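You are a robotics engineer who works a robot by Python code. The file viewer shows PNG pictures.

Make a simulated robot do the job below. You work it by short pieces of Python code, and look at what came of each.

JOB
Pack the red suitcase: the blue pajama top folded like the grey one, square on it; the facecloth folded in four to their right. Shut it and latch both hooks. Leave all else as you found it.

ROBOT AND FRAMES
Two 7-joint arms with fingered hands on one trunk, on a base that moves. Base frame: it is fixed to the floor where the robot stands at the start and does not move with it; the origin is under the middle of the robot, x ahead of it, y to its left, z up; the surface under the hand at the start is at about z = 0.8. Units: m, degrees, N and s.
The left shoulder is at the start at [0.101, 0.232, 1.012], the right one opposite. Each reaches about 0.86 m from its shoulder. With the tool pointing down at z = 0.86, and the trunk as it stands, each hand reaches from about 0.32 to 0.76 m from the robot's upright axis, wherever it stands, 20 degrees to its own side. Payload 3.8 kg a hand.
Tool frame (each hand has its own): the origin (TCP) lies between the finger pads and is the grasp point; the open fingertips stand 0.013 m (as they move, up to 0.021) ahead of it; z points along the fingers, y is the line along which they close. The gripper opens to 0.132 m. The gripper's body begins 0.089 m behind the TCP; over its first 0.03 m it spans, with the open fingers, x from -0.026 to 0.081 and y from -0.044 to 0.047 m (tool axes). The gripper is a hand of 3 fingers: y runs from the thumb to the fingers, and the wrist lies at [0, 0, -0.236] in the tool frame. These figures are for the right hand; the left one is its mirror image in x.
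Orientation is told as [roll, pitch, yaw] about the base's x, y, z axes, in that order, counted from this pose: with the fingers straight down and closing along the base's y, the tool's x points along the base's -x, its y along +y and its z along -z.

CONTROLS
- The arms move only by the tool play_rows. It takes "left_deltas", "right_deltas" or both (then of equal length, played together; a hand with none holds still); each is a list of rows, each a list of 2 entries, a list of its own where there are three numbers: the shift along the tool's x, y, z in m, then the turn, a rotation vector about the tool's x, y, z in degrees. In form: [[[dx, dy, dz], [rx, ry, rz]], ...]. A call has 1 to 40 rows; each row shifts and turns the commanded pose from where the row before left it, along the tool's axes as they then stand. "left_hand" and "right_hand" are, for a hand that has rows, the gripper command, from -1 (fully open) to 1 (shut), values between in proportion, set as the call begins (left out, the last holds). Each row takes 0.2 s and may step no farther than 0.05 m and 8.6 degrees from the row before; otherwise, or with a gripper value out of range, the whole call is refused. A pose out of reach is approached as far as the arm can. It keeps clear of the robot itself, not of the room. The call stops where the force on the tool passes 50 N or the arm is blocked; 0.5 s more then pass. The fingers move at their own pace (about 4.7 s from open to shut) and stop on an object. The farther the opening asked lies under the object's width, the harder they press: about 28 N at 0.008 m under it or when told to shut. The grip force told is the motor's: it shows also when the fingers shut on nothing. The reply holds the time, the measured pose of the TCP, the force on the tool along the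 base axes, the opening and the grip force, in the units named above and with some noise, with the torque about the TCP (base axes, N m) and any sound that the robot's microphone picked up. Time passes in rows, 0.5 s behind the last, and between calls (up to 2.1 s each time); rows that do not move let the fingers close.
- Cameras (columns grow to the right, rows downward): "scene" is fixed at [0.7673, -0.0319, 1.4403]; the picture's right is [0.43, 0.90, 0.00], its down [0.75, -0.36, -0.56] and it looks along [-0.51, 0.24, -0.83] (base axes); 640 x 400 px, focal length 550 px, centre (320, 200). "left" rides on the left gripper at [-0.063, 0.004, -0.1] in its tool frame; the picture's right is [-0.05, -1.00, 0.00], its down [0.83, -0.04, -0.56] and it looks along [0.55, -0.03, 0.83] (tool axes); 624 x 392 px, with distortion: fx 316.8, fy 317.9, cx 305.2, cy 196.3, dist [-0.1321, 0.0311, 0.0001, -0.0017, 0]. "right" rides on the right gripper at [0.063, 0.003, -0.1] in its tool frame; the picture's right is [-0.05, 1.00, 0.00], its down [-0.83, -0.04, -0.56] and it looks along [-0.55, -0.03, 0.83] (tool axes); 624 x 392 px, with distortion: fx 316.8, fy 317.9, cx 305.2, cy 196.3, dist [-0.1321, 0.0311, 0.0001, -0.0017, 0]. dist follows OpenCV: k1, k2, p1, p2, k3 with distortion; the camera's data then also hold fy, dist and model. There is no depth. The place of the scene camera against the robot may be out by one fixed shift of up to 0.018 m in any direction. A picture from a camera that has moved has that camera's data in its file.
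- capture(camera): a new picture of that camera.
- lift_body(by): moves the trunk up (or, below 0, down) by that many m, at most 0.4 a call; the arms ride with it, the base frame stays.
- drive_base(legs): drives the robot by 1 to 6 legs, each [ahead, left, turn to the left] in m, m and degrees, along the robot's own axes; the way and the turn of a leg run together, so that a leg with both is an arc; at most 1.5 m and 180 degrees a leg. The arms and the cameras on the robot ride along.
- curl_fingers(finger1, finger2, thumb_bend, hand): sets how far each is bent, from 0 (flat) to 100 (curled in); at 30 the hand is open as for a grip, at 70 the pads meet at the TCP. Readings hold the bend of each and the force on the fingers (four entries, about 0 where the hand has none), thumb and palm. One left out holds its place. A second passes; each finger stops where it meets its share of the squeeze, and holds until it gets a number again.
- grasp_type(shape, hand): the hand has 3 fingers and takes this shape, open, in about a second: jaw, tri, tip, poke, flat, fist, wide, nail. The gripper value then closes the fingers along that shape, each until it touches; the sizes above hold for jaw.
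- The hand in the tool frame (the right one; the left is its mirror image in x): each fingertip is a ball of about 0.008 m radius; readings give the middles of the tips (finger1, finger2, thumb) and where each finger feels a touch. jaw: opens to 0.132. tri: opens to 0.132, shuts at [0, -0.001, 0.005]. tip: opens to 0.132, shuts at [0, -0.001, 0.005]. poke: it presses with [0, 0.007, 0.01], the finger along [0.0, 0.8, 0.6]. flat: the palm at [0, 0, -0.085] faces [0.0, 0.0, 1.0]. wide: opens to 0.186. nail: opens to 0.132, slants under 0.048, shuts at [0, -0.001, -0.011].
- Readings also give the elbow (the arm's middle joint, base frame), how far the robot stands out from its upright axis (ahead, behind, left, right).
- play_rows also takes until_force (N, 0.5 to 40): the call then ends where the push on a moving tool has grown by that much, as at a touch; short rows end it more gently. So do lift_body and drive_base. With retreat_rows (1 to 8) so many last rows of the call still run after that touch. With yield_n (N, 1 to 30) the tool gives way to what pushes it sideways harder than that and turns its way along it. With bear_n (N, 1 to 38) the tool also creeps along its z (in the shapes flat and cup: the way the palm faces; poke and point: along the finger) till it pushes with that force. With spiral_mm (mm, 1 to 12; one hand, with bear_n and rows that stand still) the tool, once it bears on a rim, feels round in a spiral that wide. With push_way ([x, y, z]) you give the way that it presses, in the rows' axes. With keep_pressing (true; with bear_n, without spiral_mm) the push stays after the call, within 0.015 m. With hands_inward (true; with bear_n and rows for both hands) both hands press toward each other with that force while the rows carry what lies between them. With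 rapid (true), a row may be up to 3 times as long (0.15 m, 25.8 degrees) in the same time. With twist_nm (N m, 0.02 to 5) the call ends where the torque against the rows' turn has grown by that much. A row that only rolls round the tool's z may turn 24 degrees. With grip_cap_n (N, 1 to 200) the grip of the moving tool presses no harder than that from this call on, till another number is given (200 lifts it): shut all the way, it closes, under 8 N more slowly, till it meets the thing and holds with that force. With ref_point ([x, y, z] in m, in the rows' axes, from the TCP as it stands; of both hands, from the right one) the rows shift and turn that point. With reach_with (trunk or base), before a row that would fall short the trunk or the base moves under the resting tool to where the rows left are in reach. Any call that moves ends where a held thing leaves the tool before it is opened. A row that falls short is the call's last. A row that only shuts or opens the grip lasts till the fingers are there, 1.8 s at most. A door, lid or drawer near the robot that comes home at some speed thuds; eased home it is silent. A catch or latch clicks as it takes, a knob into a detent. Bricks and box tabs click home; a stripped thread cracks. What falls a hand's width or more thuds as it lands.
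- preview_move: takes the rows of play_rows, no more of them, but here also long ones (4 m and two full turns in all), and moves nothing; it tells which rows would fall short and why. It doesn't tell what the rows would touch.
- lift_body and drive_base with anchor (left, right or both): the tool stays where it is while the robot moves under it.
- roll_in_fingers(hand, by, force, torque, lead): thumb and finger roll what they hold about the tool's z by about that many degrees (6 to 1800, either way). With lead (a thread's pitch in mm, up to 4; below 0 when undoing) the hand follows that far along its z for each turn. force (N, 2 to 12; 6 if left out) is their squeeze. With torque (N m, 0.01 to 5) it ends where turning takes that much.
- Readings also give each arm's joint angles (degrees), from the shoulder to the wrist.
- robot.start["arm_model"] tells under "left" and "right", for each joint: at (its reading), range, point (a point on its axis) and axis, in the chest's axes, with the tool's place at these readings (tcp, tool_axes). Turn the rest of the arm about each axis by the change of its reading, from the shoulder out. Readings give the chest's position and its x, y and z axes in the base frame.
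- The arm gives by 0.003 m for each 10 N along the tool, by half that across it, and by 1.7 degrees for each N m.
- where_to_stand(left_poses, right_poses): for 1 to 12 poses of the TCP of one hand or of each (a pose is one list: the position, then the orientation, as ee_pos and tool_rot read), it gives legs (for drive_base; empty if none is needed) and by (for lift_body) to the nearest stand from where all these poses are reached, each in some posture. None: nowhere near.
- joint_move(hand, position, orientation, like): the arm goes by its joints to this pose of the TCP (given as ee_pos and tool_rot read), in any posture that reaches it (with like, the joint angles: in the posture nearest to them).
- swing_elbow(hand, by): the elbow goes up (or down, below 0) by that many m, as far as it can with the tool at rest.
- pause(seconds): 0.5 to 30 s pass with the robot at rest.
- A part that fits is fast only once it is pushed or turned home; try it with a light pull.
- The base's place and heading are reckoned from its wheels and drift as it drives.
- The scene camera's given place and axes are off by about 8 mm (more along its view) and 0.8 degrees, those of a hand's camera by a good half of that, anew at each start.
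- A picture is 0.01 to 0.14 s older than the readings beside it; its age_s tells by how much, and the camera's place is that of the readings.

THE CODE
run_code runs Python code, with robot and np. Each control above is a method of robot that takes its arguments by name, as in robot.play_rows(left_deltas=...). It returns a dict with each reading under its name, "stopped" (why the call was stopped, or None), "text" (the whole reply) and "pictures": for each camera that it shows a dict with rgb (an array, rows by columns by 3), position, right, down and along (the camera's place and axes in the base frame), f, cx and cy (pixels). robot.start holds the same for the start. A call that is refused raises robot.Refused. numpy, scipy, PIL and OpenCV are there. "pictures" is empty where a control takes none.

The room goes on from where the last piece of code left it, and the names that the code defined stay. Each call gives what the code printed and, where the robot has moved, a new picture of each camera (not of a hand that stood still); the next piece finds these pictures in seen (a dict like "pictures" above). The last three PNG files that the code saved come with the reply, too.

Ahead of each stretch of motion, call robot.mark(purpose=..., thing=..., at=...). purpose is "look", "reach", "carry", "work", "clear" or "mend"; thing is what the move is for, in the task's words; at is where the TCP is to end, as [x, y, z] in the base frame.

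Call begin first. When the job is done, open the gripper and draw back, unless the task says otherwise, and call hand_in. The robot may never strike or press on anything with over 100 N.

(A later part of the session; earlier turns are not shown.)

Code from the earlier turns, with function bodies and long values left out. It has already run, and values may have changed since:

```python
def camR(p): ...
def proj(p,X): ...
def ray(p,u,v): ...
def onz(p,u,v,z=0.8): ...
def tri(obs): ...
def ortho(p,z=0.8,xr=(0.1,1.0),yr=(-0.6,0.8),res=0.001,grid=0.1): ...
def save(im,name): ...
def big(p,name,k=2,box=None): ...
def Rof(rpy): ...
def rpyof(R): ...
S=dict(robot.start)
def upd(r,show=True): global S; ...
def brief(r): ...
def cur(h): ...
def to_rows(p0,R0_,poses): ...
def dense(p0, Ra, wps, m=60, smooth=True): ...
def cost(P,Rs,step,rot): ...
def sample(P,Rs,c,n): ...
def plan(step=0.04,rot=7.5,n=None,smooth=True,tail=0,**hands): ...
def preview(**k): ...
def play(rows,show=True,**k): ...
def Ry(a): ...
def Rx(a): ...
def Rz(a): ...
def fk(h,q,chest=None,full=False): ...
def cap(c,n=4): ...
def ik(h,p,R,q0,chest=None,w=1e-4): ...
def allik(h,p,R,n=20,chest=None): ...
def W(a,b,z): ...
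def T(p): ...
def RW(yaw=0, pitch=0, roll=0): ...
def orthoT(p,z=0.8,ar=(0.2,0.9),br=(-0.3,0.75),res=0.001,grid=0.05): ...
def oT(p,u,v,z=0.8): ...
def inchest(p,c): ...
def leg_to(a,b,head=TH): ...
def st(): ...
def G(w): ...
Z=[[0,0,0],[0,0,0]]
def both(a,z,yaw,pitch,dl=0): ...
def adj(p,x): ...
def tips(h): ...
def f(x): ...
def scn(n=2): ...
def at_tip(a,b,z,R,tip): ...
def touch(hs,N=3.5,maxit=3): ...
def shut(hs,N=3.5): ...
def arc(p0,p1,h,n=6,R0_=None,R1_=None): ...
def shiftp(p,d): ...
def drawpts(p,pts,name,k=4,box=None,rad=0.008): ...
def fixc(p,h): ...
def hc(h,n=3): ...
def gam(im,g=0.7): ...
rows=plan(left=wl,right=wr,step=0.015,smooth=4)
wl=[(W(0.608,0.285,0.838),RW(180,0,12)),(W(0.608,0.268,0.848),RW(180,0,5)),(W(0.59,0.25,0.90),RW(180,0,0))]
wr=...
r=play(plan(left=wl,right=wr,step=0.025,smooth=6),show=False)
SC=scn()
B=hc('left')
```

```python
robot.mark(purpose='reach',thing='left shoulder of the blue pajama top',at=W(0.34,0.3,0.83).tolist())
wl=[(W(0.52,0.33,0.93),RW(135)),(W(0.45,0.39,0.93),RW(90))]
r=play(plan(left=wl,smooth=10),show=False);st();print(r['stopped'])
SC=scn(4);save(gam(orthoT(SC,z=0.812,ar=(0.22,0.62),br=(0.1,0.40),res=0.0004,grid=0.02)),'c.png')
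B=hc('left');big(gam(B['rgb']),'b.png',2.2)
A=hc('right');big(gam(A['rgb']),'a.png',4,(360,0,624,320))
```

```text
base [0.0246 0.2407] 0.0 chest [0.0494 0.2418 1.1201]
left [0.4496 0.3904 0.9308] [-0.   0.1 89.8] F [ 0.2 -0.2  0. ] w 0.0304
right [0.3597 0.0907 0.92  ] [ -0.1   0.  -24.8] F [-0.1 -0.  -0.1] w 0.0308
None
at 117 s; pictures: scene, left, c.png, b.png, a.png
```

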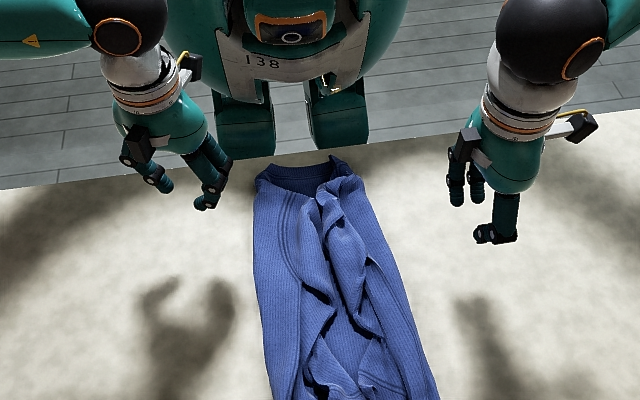

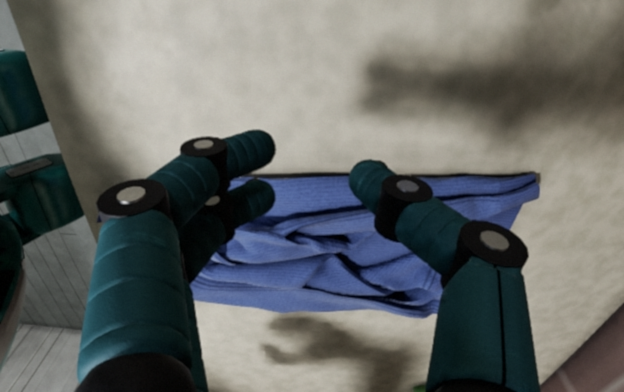

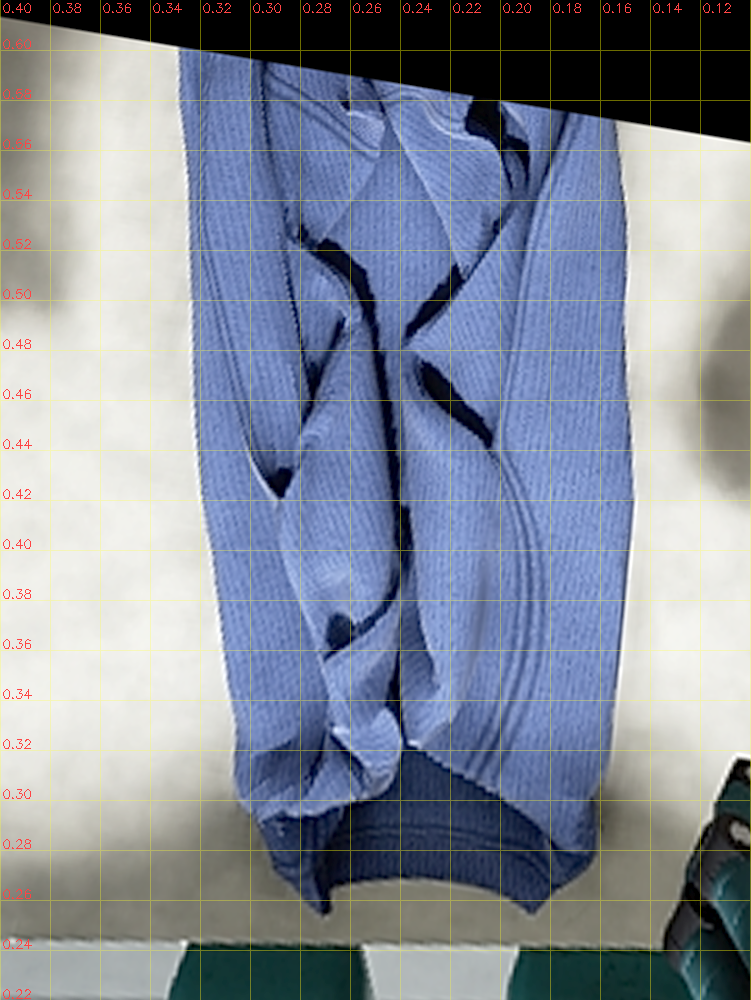

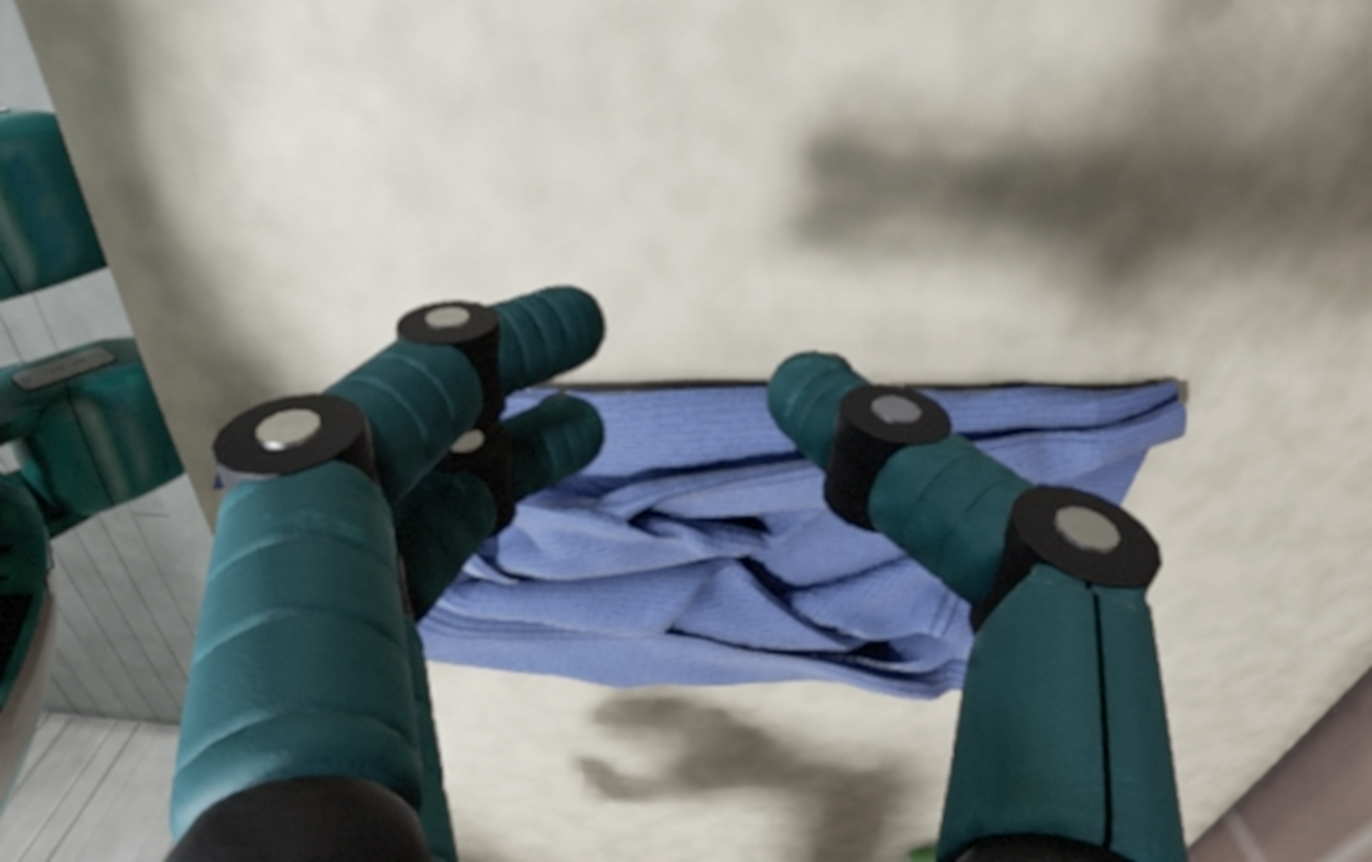

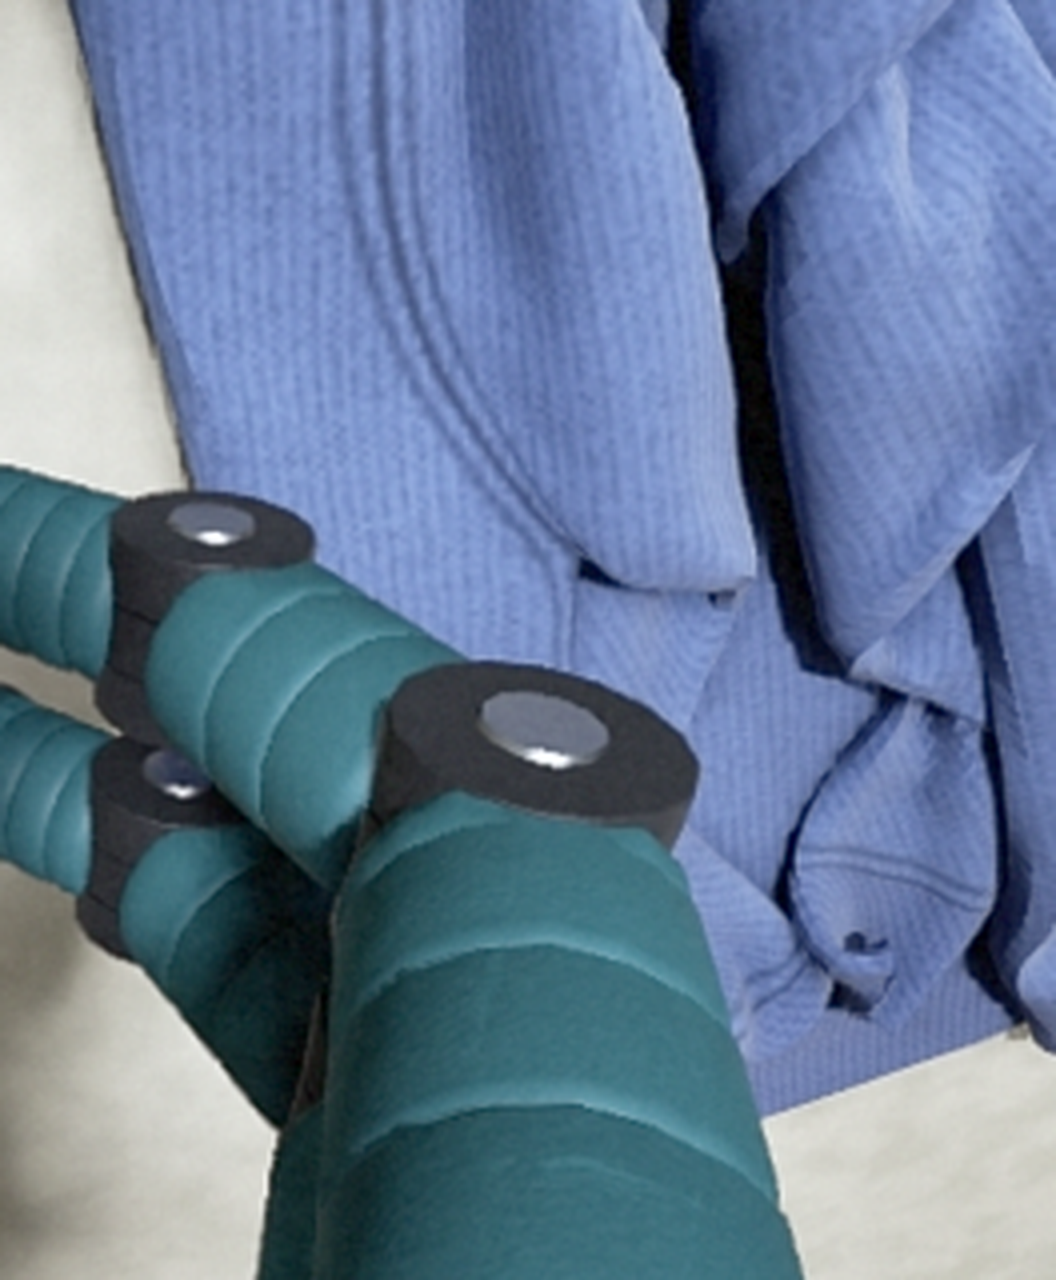

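```python
RL=RW(90,0,-8);RR=RW(90,0,8)
wl=[(W(0.33,0.32,0.90),RL),(W(0.297,0.290,0.86),RL),(W(0.297,0.289,0.818),RL)]
wr=[(W(0.31,0.13,0.91),RW(45,0,4)),(W(0.292,0.174,0.87),RR),(W(0.292,0.175,0.817),RR)]
al=arc(wl[-1][0],W(0.605,0.305,0.84),0.135,8,RL,RL);ar=arc(wr[-1][0],W(0.602,0.172,0.84),0.135,8,RR,RR)
rows=plan(left=wl+al,right=wr+ar,step=0.045,rot=8.4,smooth=4);print(len(rows['left_deltas']));r=preview(**rows)
for h,w in(('left',wl),('right',wr)): print(ik(h,*w[-1],S[h+'_joint angles']))
```

```text
25
right hand would fall short: row 9 (row 9: joint 1, 3, 4 at its end (1 is at the shoulder); short by 0.004 m and 3.0 degrees; another posture of the arm reaches the last pose; with reach_with the robot looks for a place from which the rows are in reach)
left fingertips at the last pose, as now bent (base frame): [[0.646, 0.147, 0.833], [0.64, 0.124, 0.836], [0.689, 0.123, 0.835]]
right fingertips at the last pose, as now bent (base frame): [[0.601, -0.002, 0.833], [0.607, 0.02, 0.836], [0.649, -0.004, 0.835]]
(array([ 113.7347,   47.6555, -101.0451,  140.5089, -107.3611,   60.5464,  120.233 ]), np.float64(2.4986605783457587e-06), np.float64(0.005184630413556655))
(array([105.4193,  52.2639, -94.6227, 143.5616,  70.8339, -67.1283, -62.8277]), np.float64(2.018985896460082e-06), np.float64(0.004280151803137306))
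at 117 s; pictures: scene
```

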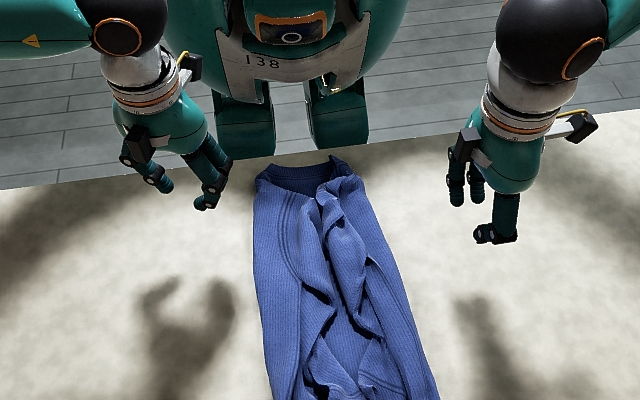

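```python
robot.mark(purpose='reach',thing='shoulders of the blue pajama top',at=W(0.292,0.175,0.817).tolist())
r=upd(robot.lift_body(by=0.04),False);st()
RL=RW(90,0,-7);RR=RW(90,0,7)
wl=[(W(0.32,0.31,0.90),RL),(W(0.297,0.290,0.865),RL)]
wr=[(W(0.31,0.13,0.92),RW(45,0,4)),(W(0.292,0.174,0.865),RR)]
al=arc(W(0.297,0.289,0.818),W(0.605,0.305,0.84),0.135,8,RL,RL);ar=arc(W(0.292,0.175,0.817),W(0.602,0.172,0.84),0.135,8,RR,RR)
rows=plan(left=wl+[(W(0.297,0.289,0.818),RL)]+al,right=wr+[(W(0.292,0.175,0.817),RR)]+ar,step=0.045,rot=8.4,smooth=4);r=preview(**rows)
if 'every row' in r['text']:
    r=play(plan(left=wl,right=wr,rot=8.3,smooth=8),show=False,left_hand=G(0.028),right_hand=G(0.028));st();print(r['stopped'])
    B=hc('left');save(gam(orthoT(B,z=0.808,ar=(0.22,0.40),br=(0.14,0.36),res=0.0003,grid=0.02)),'b.png')
    A=hc('right');save(gam(orthoT(A,z=0.806,ar=(0.22,0.40),br=(0.12,0.34),res=0.0003,grid=0.02)),'a.png')
```

```text
base [0.0246 0.2406] 0.0 chest [0.026  0.2413 1.1635]
left [0.4507 0.3903 0.9698] [ 0.4 -0.1 89.8] F [-0.2 -0.2 -0.1] w 0.0304
right [0.3605 0.0906 0.9588] [ -0.1   0.1 -24.8] F [ 0.1 -0.3 -0.2] w 0.0308
every row is in reach
left fingertips at the last pose, as now bent (base frame): [[0.646, 0.147, 0.835], [0.64, 0.124, 0.838], [0.688, 0.123, 0.838]]
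right fingertips at the last pose, as now bent (base frame): [[0.601, -0.002, 0.835], [0.607, 0.021, 0.838], [0.649, -0.004, 0.837]]
base [0.0246 0.2407] 0.0 chest [0.0261 0.2414 1.1628]
left [0.2972 0.2893 0.8646] [-0.2  7.1 90.1] F [-0.2 -0.5  0.2] w 0.0284
right [0.2918 0.1743 0.8663] [ 0.  -7.1 90. ] F [ 0.2 -0.   0.1] w 0.027
None
at 122 s; pictures: scene, right, left, b.png, a.png
```

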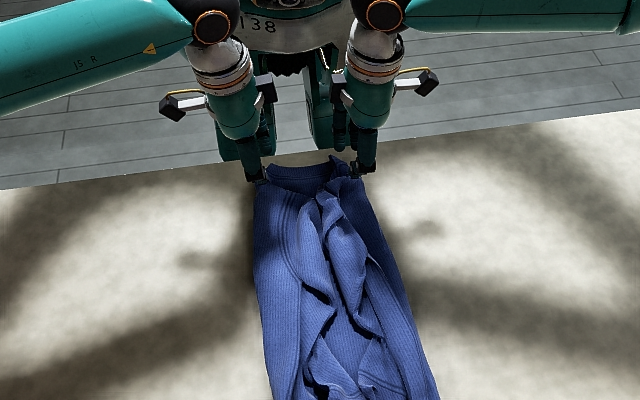

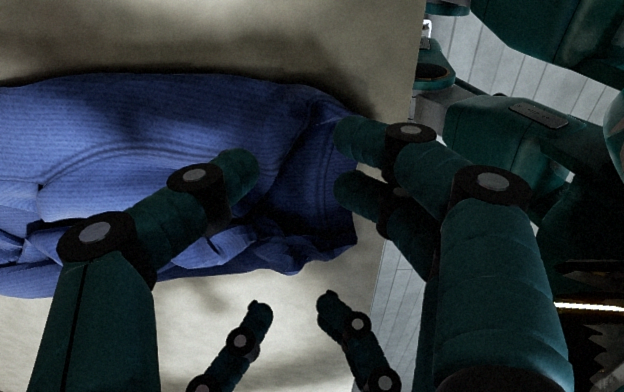

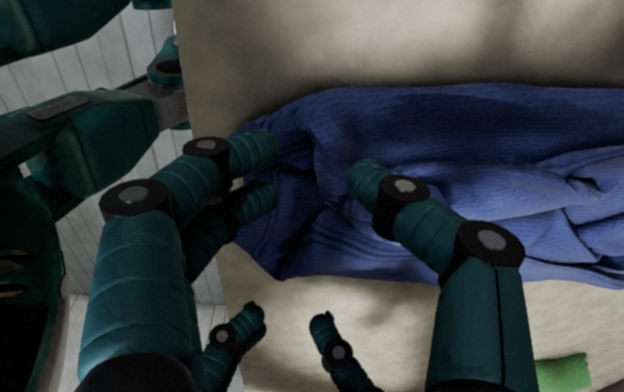

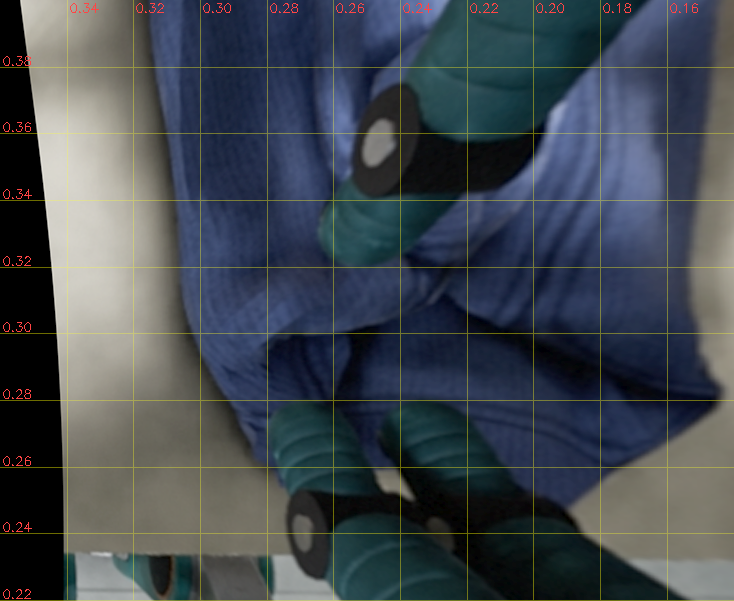

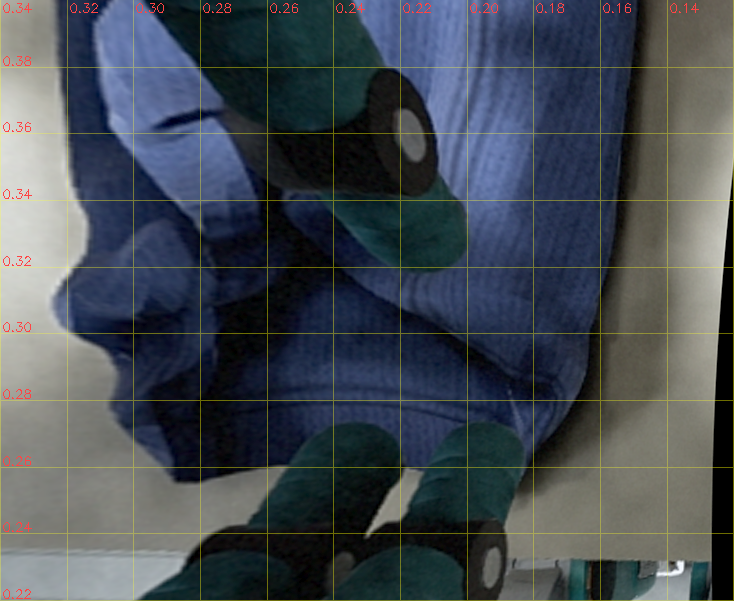

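```python
r=play(plan(left=[(W(0.296,0.285,0.8185),RL)],right=[(W(0.293,0.18,0.8175),RR)],step=0.018),show=False);st();print(r['stopped'])
touch(['left','right'],4);st()
r=shut(['left','right'],4);st();print(r['left_fingertips'],r['right_fingertips'])
```

```text
base [0.0246 0.2407] 0.0 chest [0.0259 0.2414 1.1628]
left [0.2959 0.2852 0.8193] [-0.2  7.2 90.1] F [ 0.1 -0.3  0.7] w 0.0286
right [0.2925 0.1797 0.8174] [ 0.  -7.  89.9] F [ 0.2 -0.3  1. ] w 0.027
None
base [0.0246 0.2407] 0.0 chest [0.0258 0.2414 1.1628]
left [0.2961 0.2853 0.8185] [-0.2  7.2 90.2] F [0.3 0.2 4. ] w 0.0281
right [0.2924 0.18   0.8164] [-0.1 -7.1 89.9] F [ 0.  -0.5  2.7] w 0.0277
base [0.0246 0.2406] 0.0 chest [0.0258 0.2414 1.1628]
left [0.2961 0.2848 0.8185] [-0.2  7.2 90.2] F [ 0.  -0.4  4. ] w 0.0
right [0.2929 0.1797 0.8161] [-0.1 -7.1 89.8] F [ 1.  -0.3  3.6] w 0.0
[[-0.0132, 0.0028, 0.0054], [0.0117, 0.0035, 0.0043], [0.0002, -0.0091, 0.0032]] [[0.0123, 0.0051, 0.0058], [-0.0126, 0.0021, 0.0044], [0.0005, -0.0098, 0.0034]]
at 127 s; pictures: scene, right, left
```

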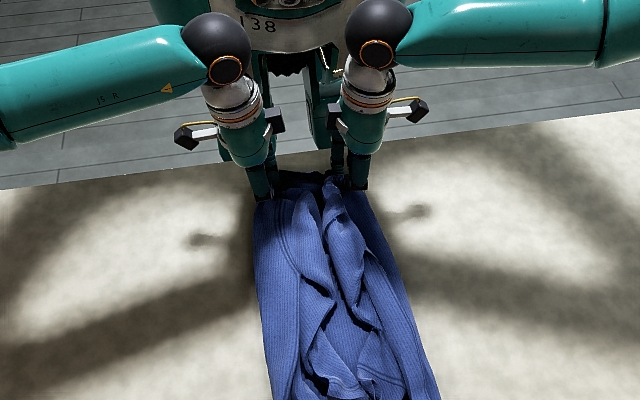

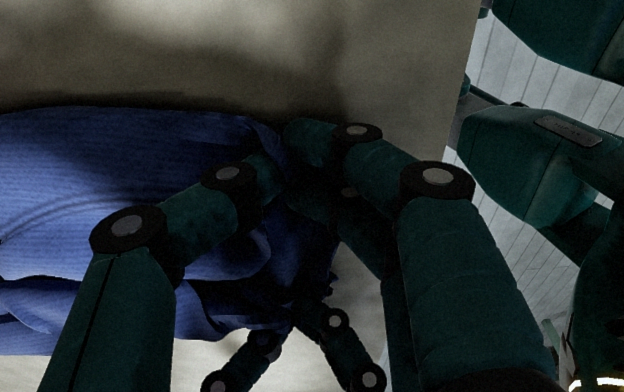

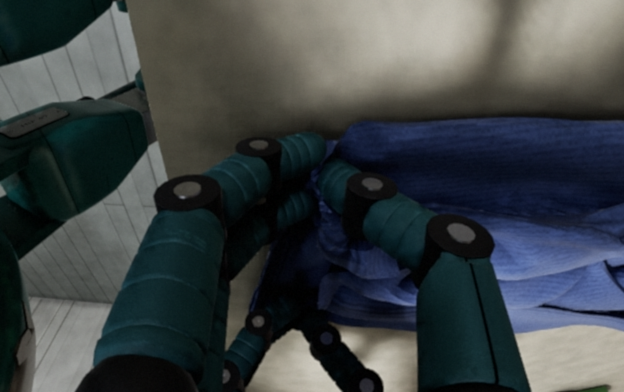

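```python
robot.mark(purpose='work',thing='fold the blue pajama top in half, neck onto hem',at=W(0.603,0.175,0.84).tolist())
al=arc(cur('left')[0],W(0.606,0.302,0.842),0.135,8,RL,RL);ar=arc(cur('right')[0],W(0.603,0.174,0.842),0.135,8,RR,RR)
for i in range(8):
    for w,b0,b1 in((al,0.285,0.302),(ar,0.18,0.174)):
        q=T(w[i][0]);q[1]=b0+(b1-b0)*min(1,(i+1)/3);w[i]=(W(*q),w[i][1])
r=play(plan(left=al[:3],right=ar[:3],step=0.025,smooth=5),show=False);st();print(r['stopped'])
A=hc('right',2);B=hc('left',2);big(gam(A['rgb'],0.55),'a.png',1.6);big(gam(B['rgb'],0.55),'b.png',1.6)
```

```text
base [0.0246 0.2407] 0.0 chest [0.0262 0.2414 1.1627]
left [0.3981 0.3005 0.9496] [ 0.2  7.1 89.7] F [-0.4 -2.3 -0.2] w 0.0
right [0.3948 0.1752 0.9479] [ 0.2 -7.2 89.8] F [ 0.2  1.4 -0.2] w 0.0
None
at 129 s; pictures: scene, right, left, a.png, b.png
```

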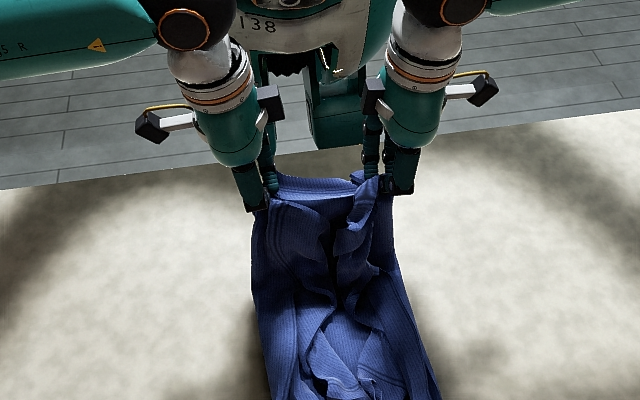

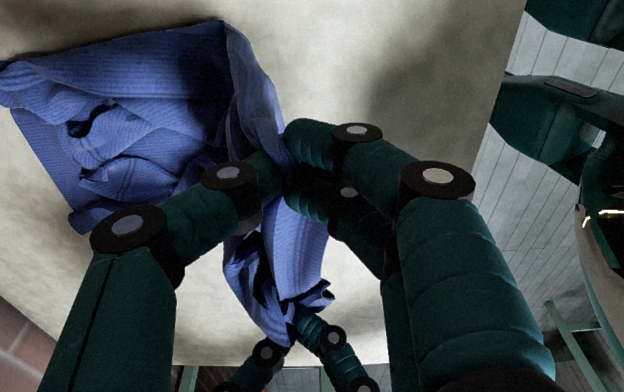

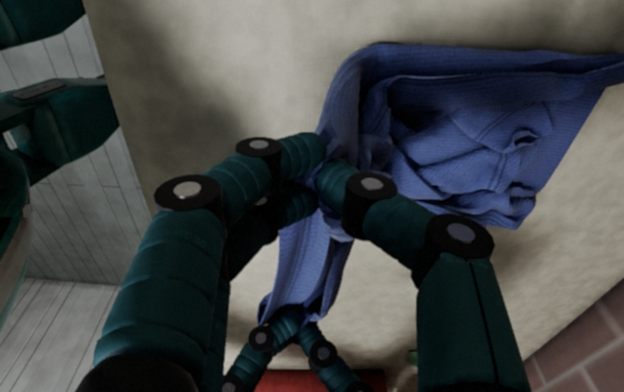

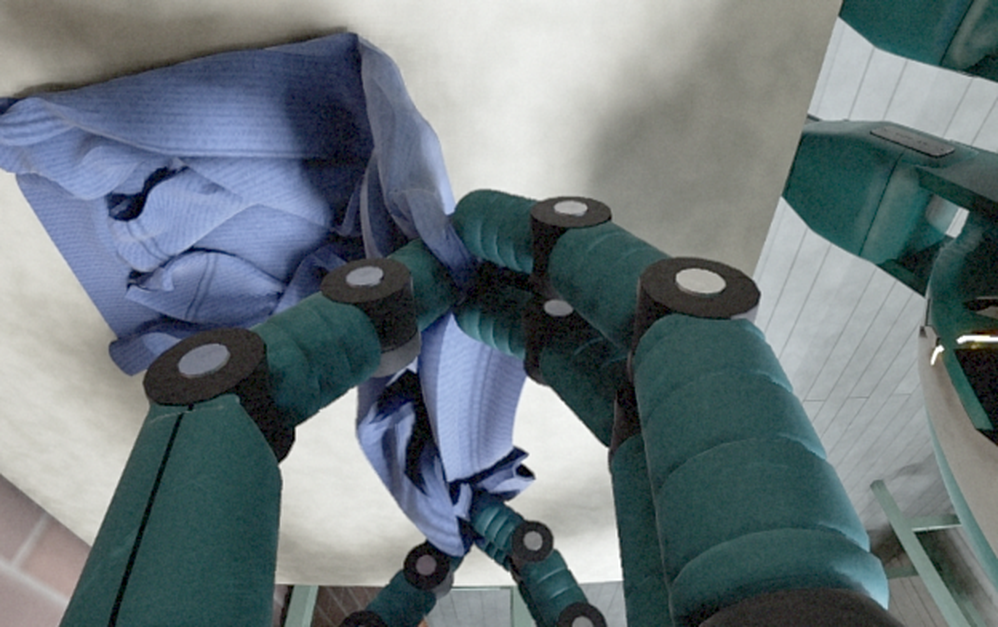

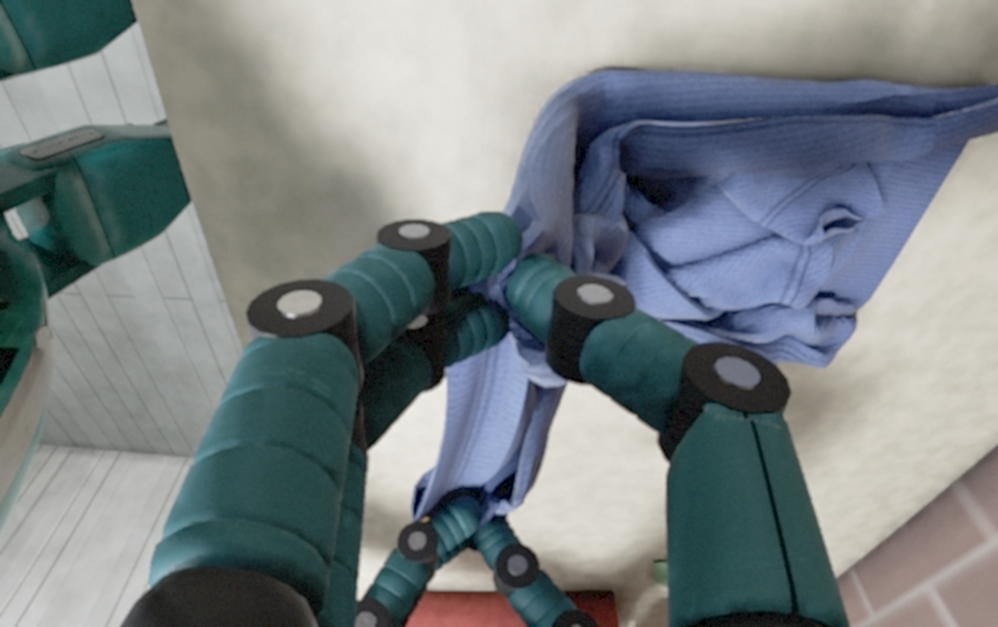

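```python
print('hem',oT(A,12,110,0.803),oT(A,70,208,0.803),oT(B,604,88,0.803),oT(B,540,186,0.803))
for i in range(8):
    for w,b1 in((al,0.298),(ar,0.177)):
        q=T(w[i][0]);q[1]=b1;w[i]=(W(*q),w[i][1])
al[-1]=(W(0.600,0.298,0.848),RL);ar[-1]=(W(0.598,0.177,0.848),RR)
r=play(plan(left=al[3:],right=ar[3:],step=0.022,smooth=5),show=False);st();print(r['stopped'])
SC=scn(2);save(gam(orthoT(SC,z=0.82,ar=(0.36,0.62),br=(0.1,0.40),res=0.0004,grid=0.02)),'c.png')
A=hc('right',2);B=hc('left',2)
save(gam(orthoT(B,z=0.806,ar=(0.42,0.70),br=(0.14,0.38),res=0.0004,grid=0.02)),'b.png')
save(gam(orthoT(A,z=0.806,ar=(0.42,0.70),br=(0.10,0.34),res=0.0004,grid=0.02)),'a.png')
```

```text
hem [0.6507 0.1966 0.803 ] [0.6586 0.314  0.803 ] [0.6469 0.302  0.803 ] [0.6429 0.1954 0.803 ]
base [0.0246 0.2407] 0.0 chest [0.0263 0.2414 1.1624]
left [0.6    0.2993 0.849 ] [-0.2  6.7 90.2] F [-0.5 -2.  -0.1] w 0.0
right [0.5982 0.1777 0.8484] [-0.4 -6.6 90.3] F [0.3 0.7 0.2] w 0.0
None
at 133 s; pictures: scene, right, left, c.png, b.png, a.png
```

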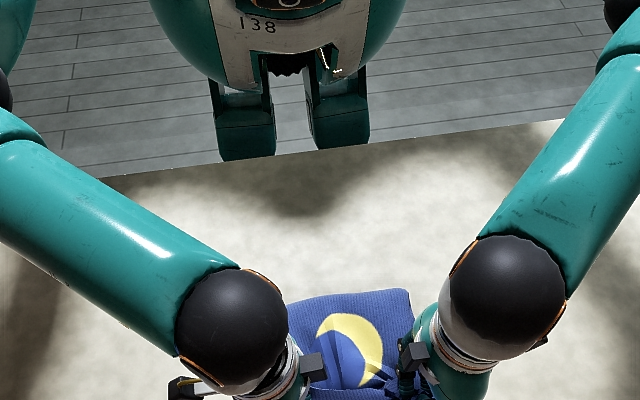

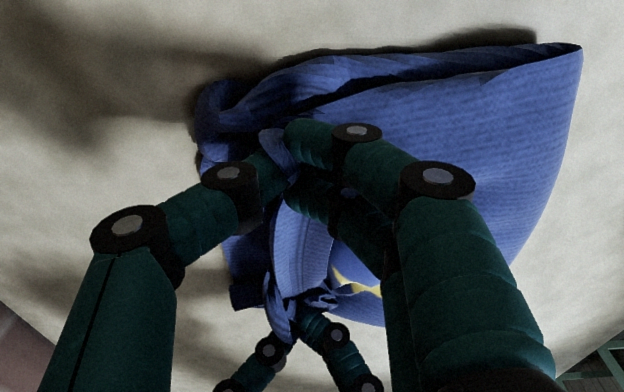

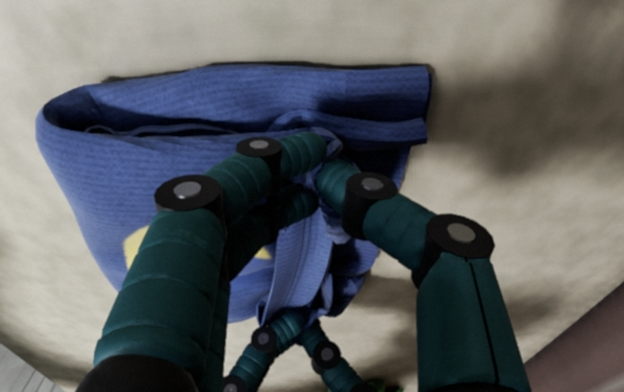

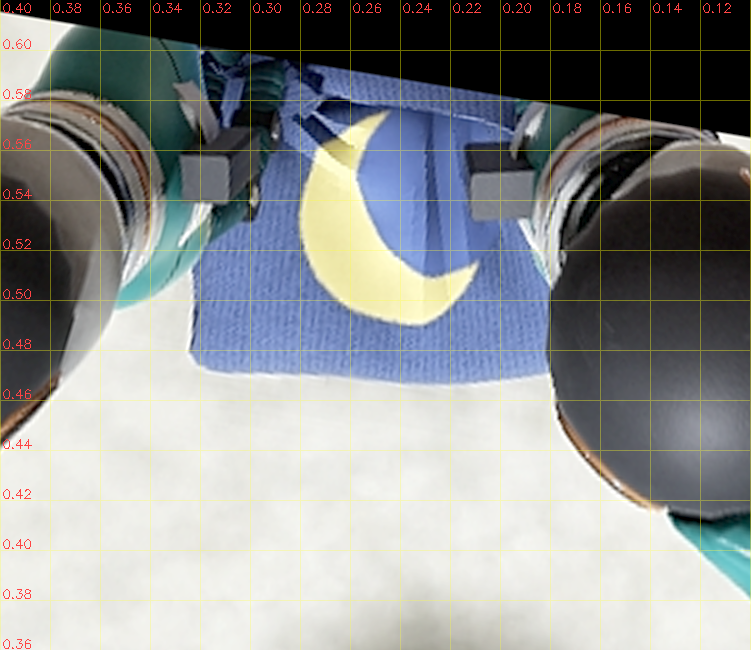

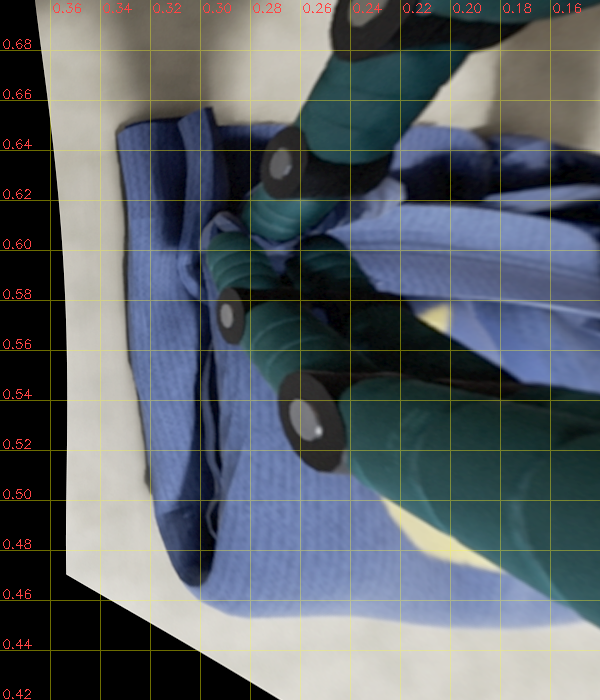

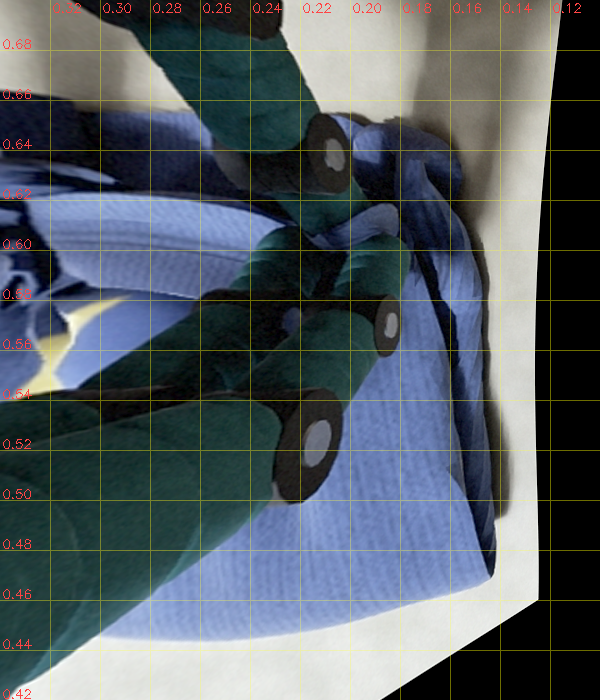

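```python
r=play(plan(left=[(W(0.602,0.299,0.836),RL)],right=[(W(0.600,0.177,0.836),RR)],step=0.008),show=False);st()
r=upd(robot.play_rows(left_deltas=[Z]*3,right_deltas=[Z]*3,left_hand=G(0.05),right_hand=G(0.05)),False);st()
A=hc('right',2);B=hc('left',2);big(gam(A['rgb'],0.6),'a.png',2.8,(150,30,600,392));big(gam(B['rgb'],0.6),'b.png',2.8,(20,30,470,392))
```

```text
base [0.0246 0.2407] 0.0 chest [0.0262 0.2413 1.1623]
left [0.6022 0.2993 0.8358] [ 0.   7.1 89.9] F [-0.5 -1.9  1.2] w 0.0
right [0.6002 0.1765 0.8371] [-0.  -7.3 90.2] F [0.3 1.1 0.8] w 0.0
base [0.0246 0.2407] 0.0 chest [0.0263 0.2414 1.1623]
left [0.6023 0.2995 0.8352] [-0.1  7.  89.9] F [-0.  -0.7  0. ] w 0.0441
right [0.6004 0.1763 0.8369] [ 0.  -7.2 90.2] F [ 0.4 -0.1  0.2] w 0.0506
at 139 s; pictures: scene, right, left, a.png, b.png
```

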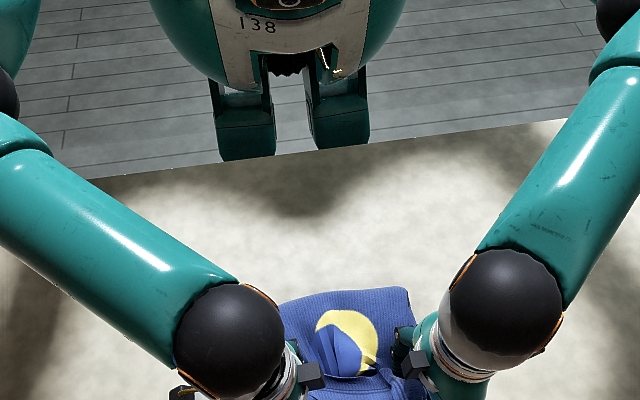

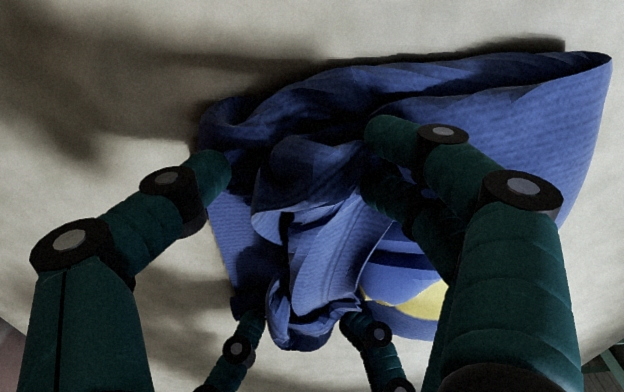

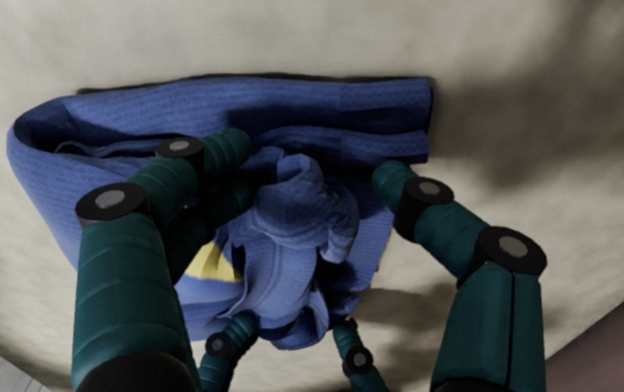

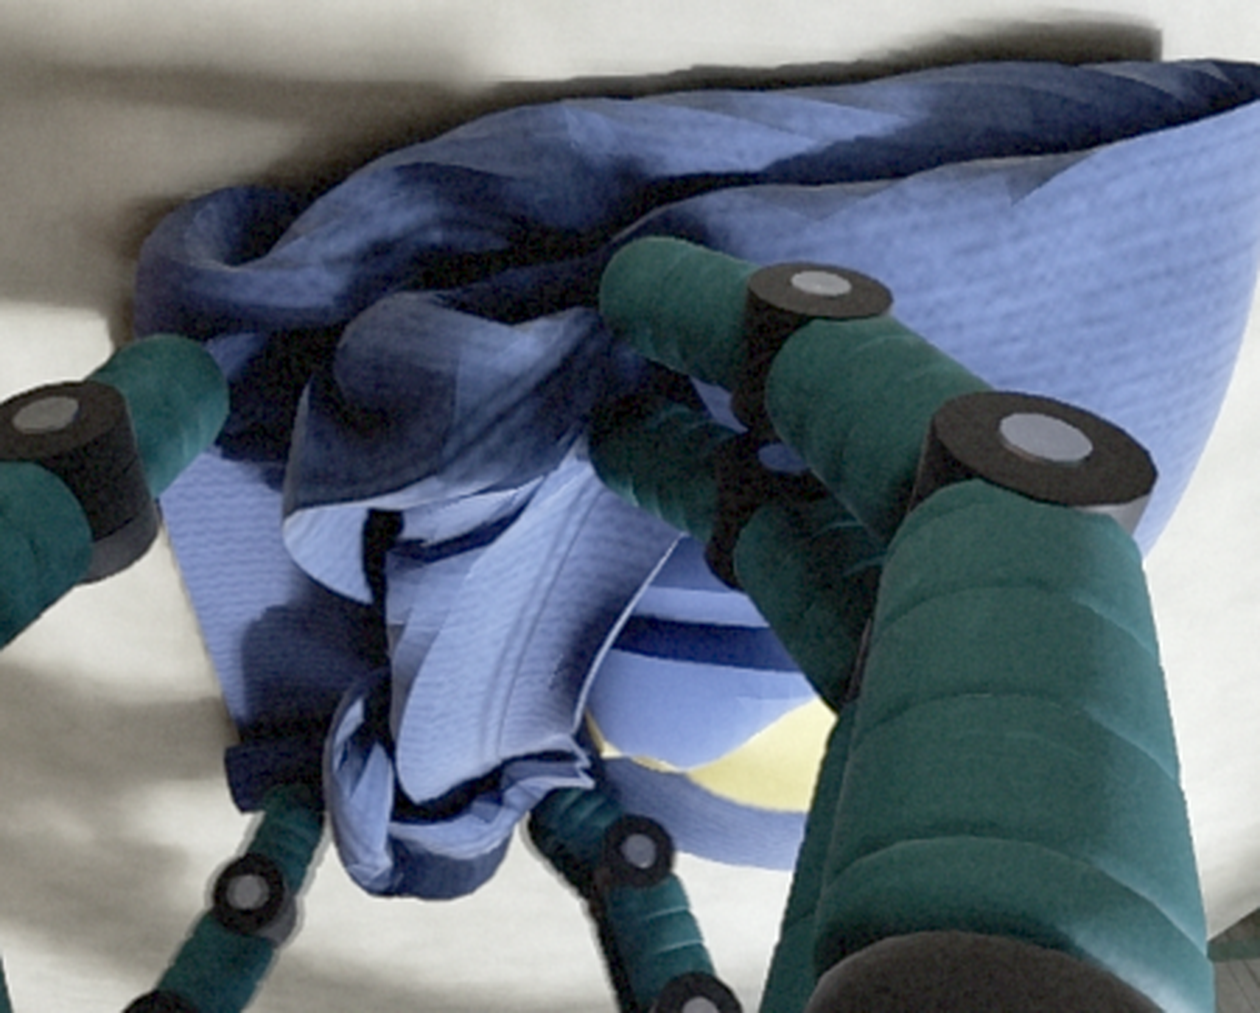

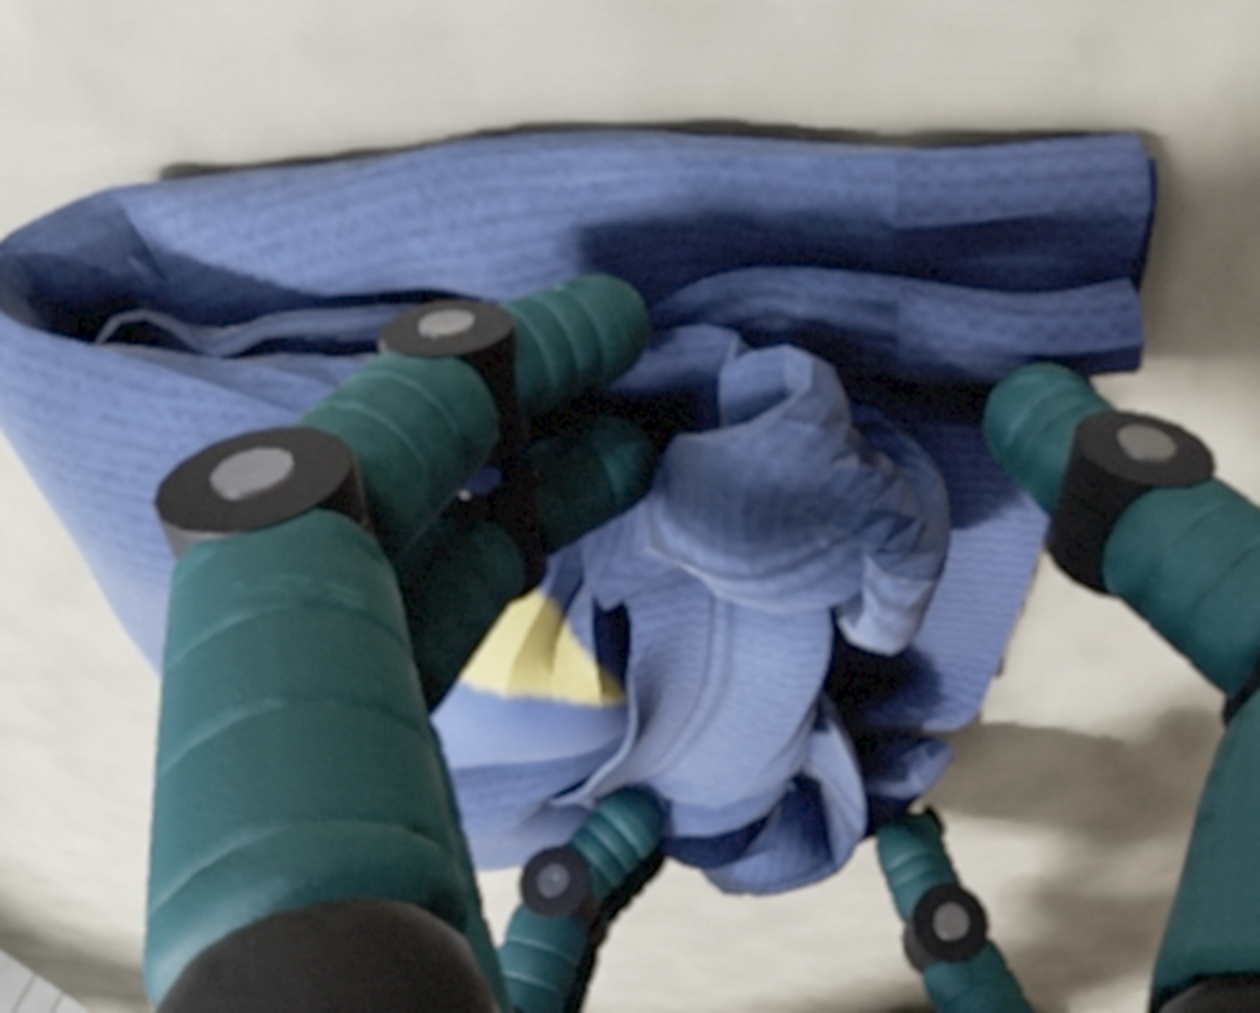

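```python
robot.mark(purpose='work',thing='smooth the collar of the blue pajama top',at=W(0.68,0.18,0.84).tolist())
tipN=[0,0.033,0.005]
path=[(0.562,0.829,3),(0.59,0.831,8),(0.62,0.832,14),(0.645,0.828,20),(0.662,0.826,24)]
wl=[at_tip(a,b,z,RW(90,p,-7),tipN) for (a,z,p),b in zip(path,(0.295,0.294,0.296,0.298,0.30))]
wr=[at_tip(a,b,z,RW(90,p,7),tipN) for (a,z,p),b in zip(path,(0.181,0.182,0.18,0.178,0.176))]
rows=plan(left=wl,right=wr,step=0.012,smooth=3);r=preview(**rows)
if 'every row' in r['text']:
    r=play(rows,show=False);st();print(r['stopped'])
    A=hc('right',2);B=hc('left',2);big(gam(A['rgb'],0.6),'a.png',2.2);big(gam(B['rgb'],0.6),'b.png',2.2)
```

```text
every row is in reach
left fingertips at the last pose, as now bent (base frame): [[0.723, 0.121, 0.825], [0.715, 0.098, 0.828], [0.777, 0.093, 0.854]]
right fingertips at the last pose, as now bent (base frame): [[0.681, -0.021, 0.824], [0.687, 0.002, 0.827], [0.743, -0.026, 0.853]]
base [0.0246 0.2407] 0.0 chest [0.026  0.2415 1.1627]
left [0.6899 0.3004 0.8441] [-23.8   6.4  87. ] F [-0.3 -0.3  0.1] w 0.0495
right [0.6896 0.1753 0.8435] [-24.1  -6.2  92.9] F [-0.  -0.3  0.1] w 0.0508
None
at 142 s; pictures: scene, right, left, a.png, b.png
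```

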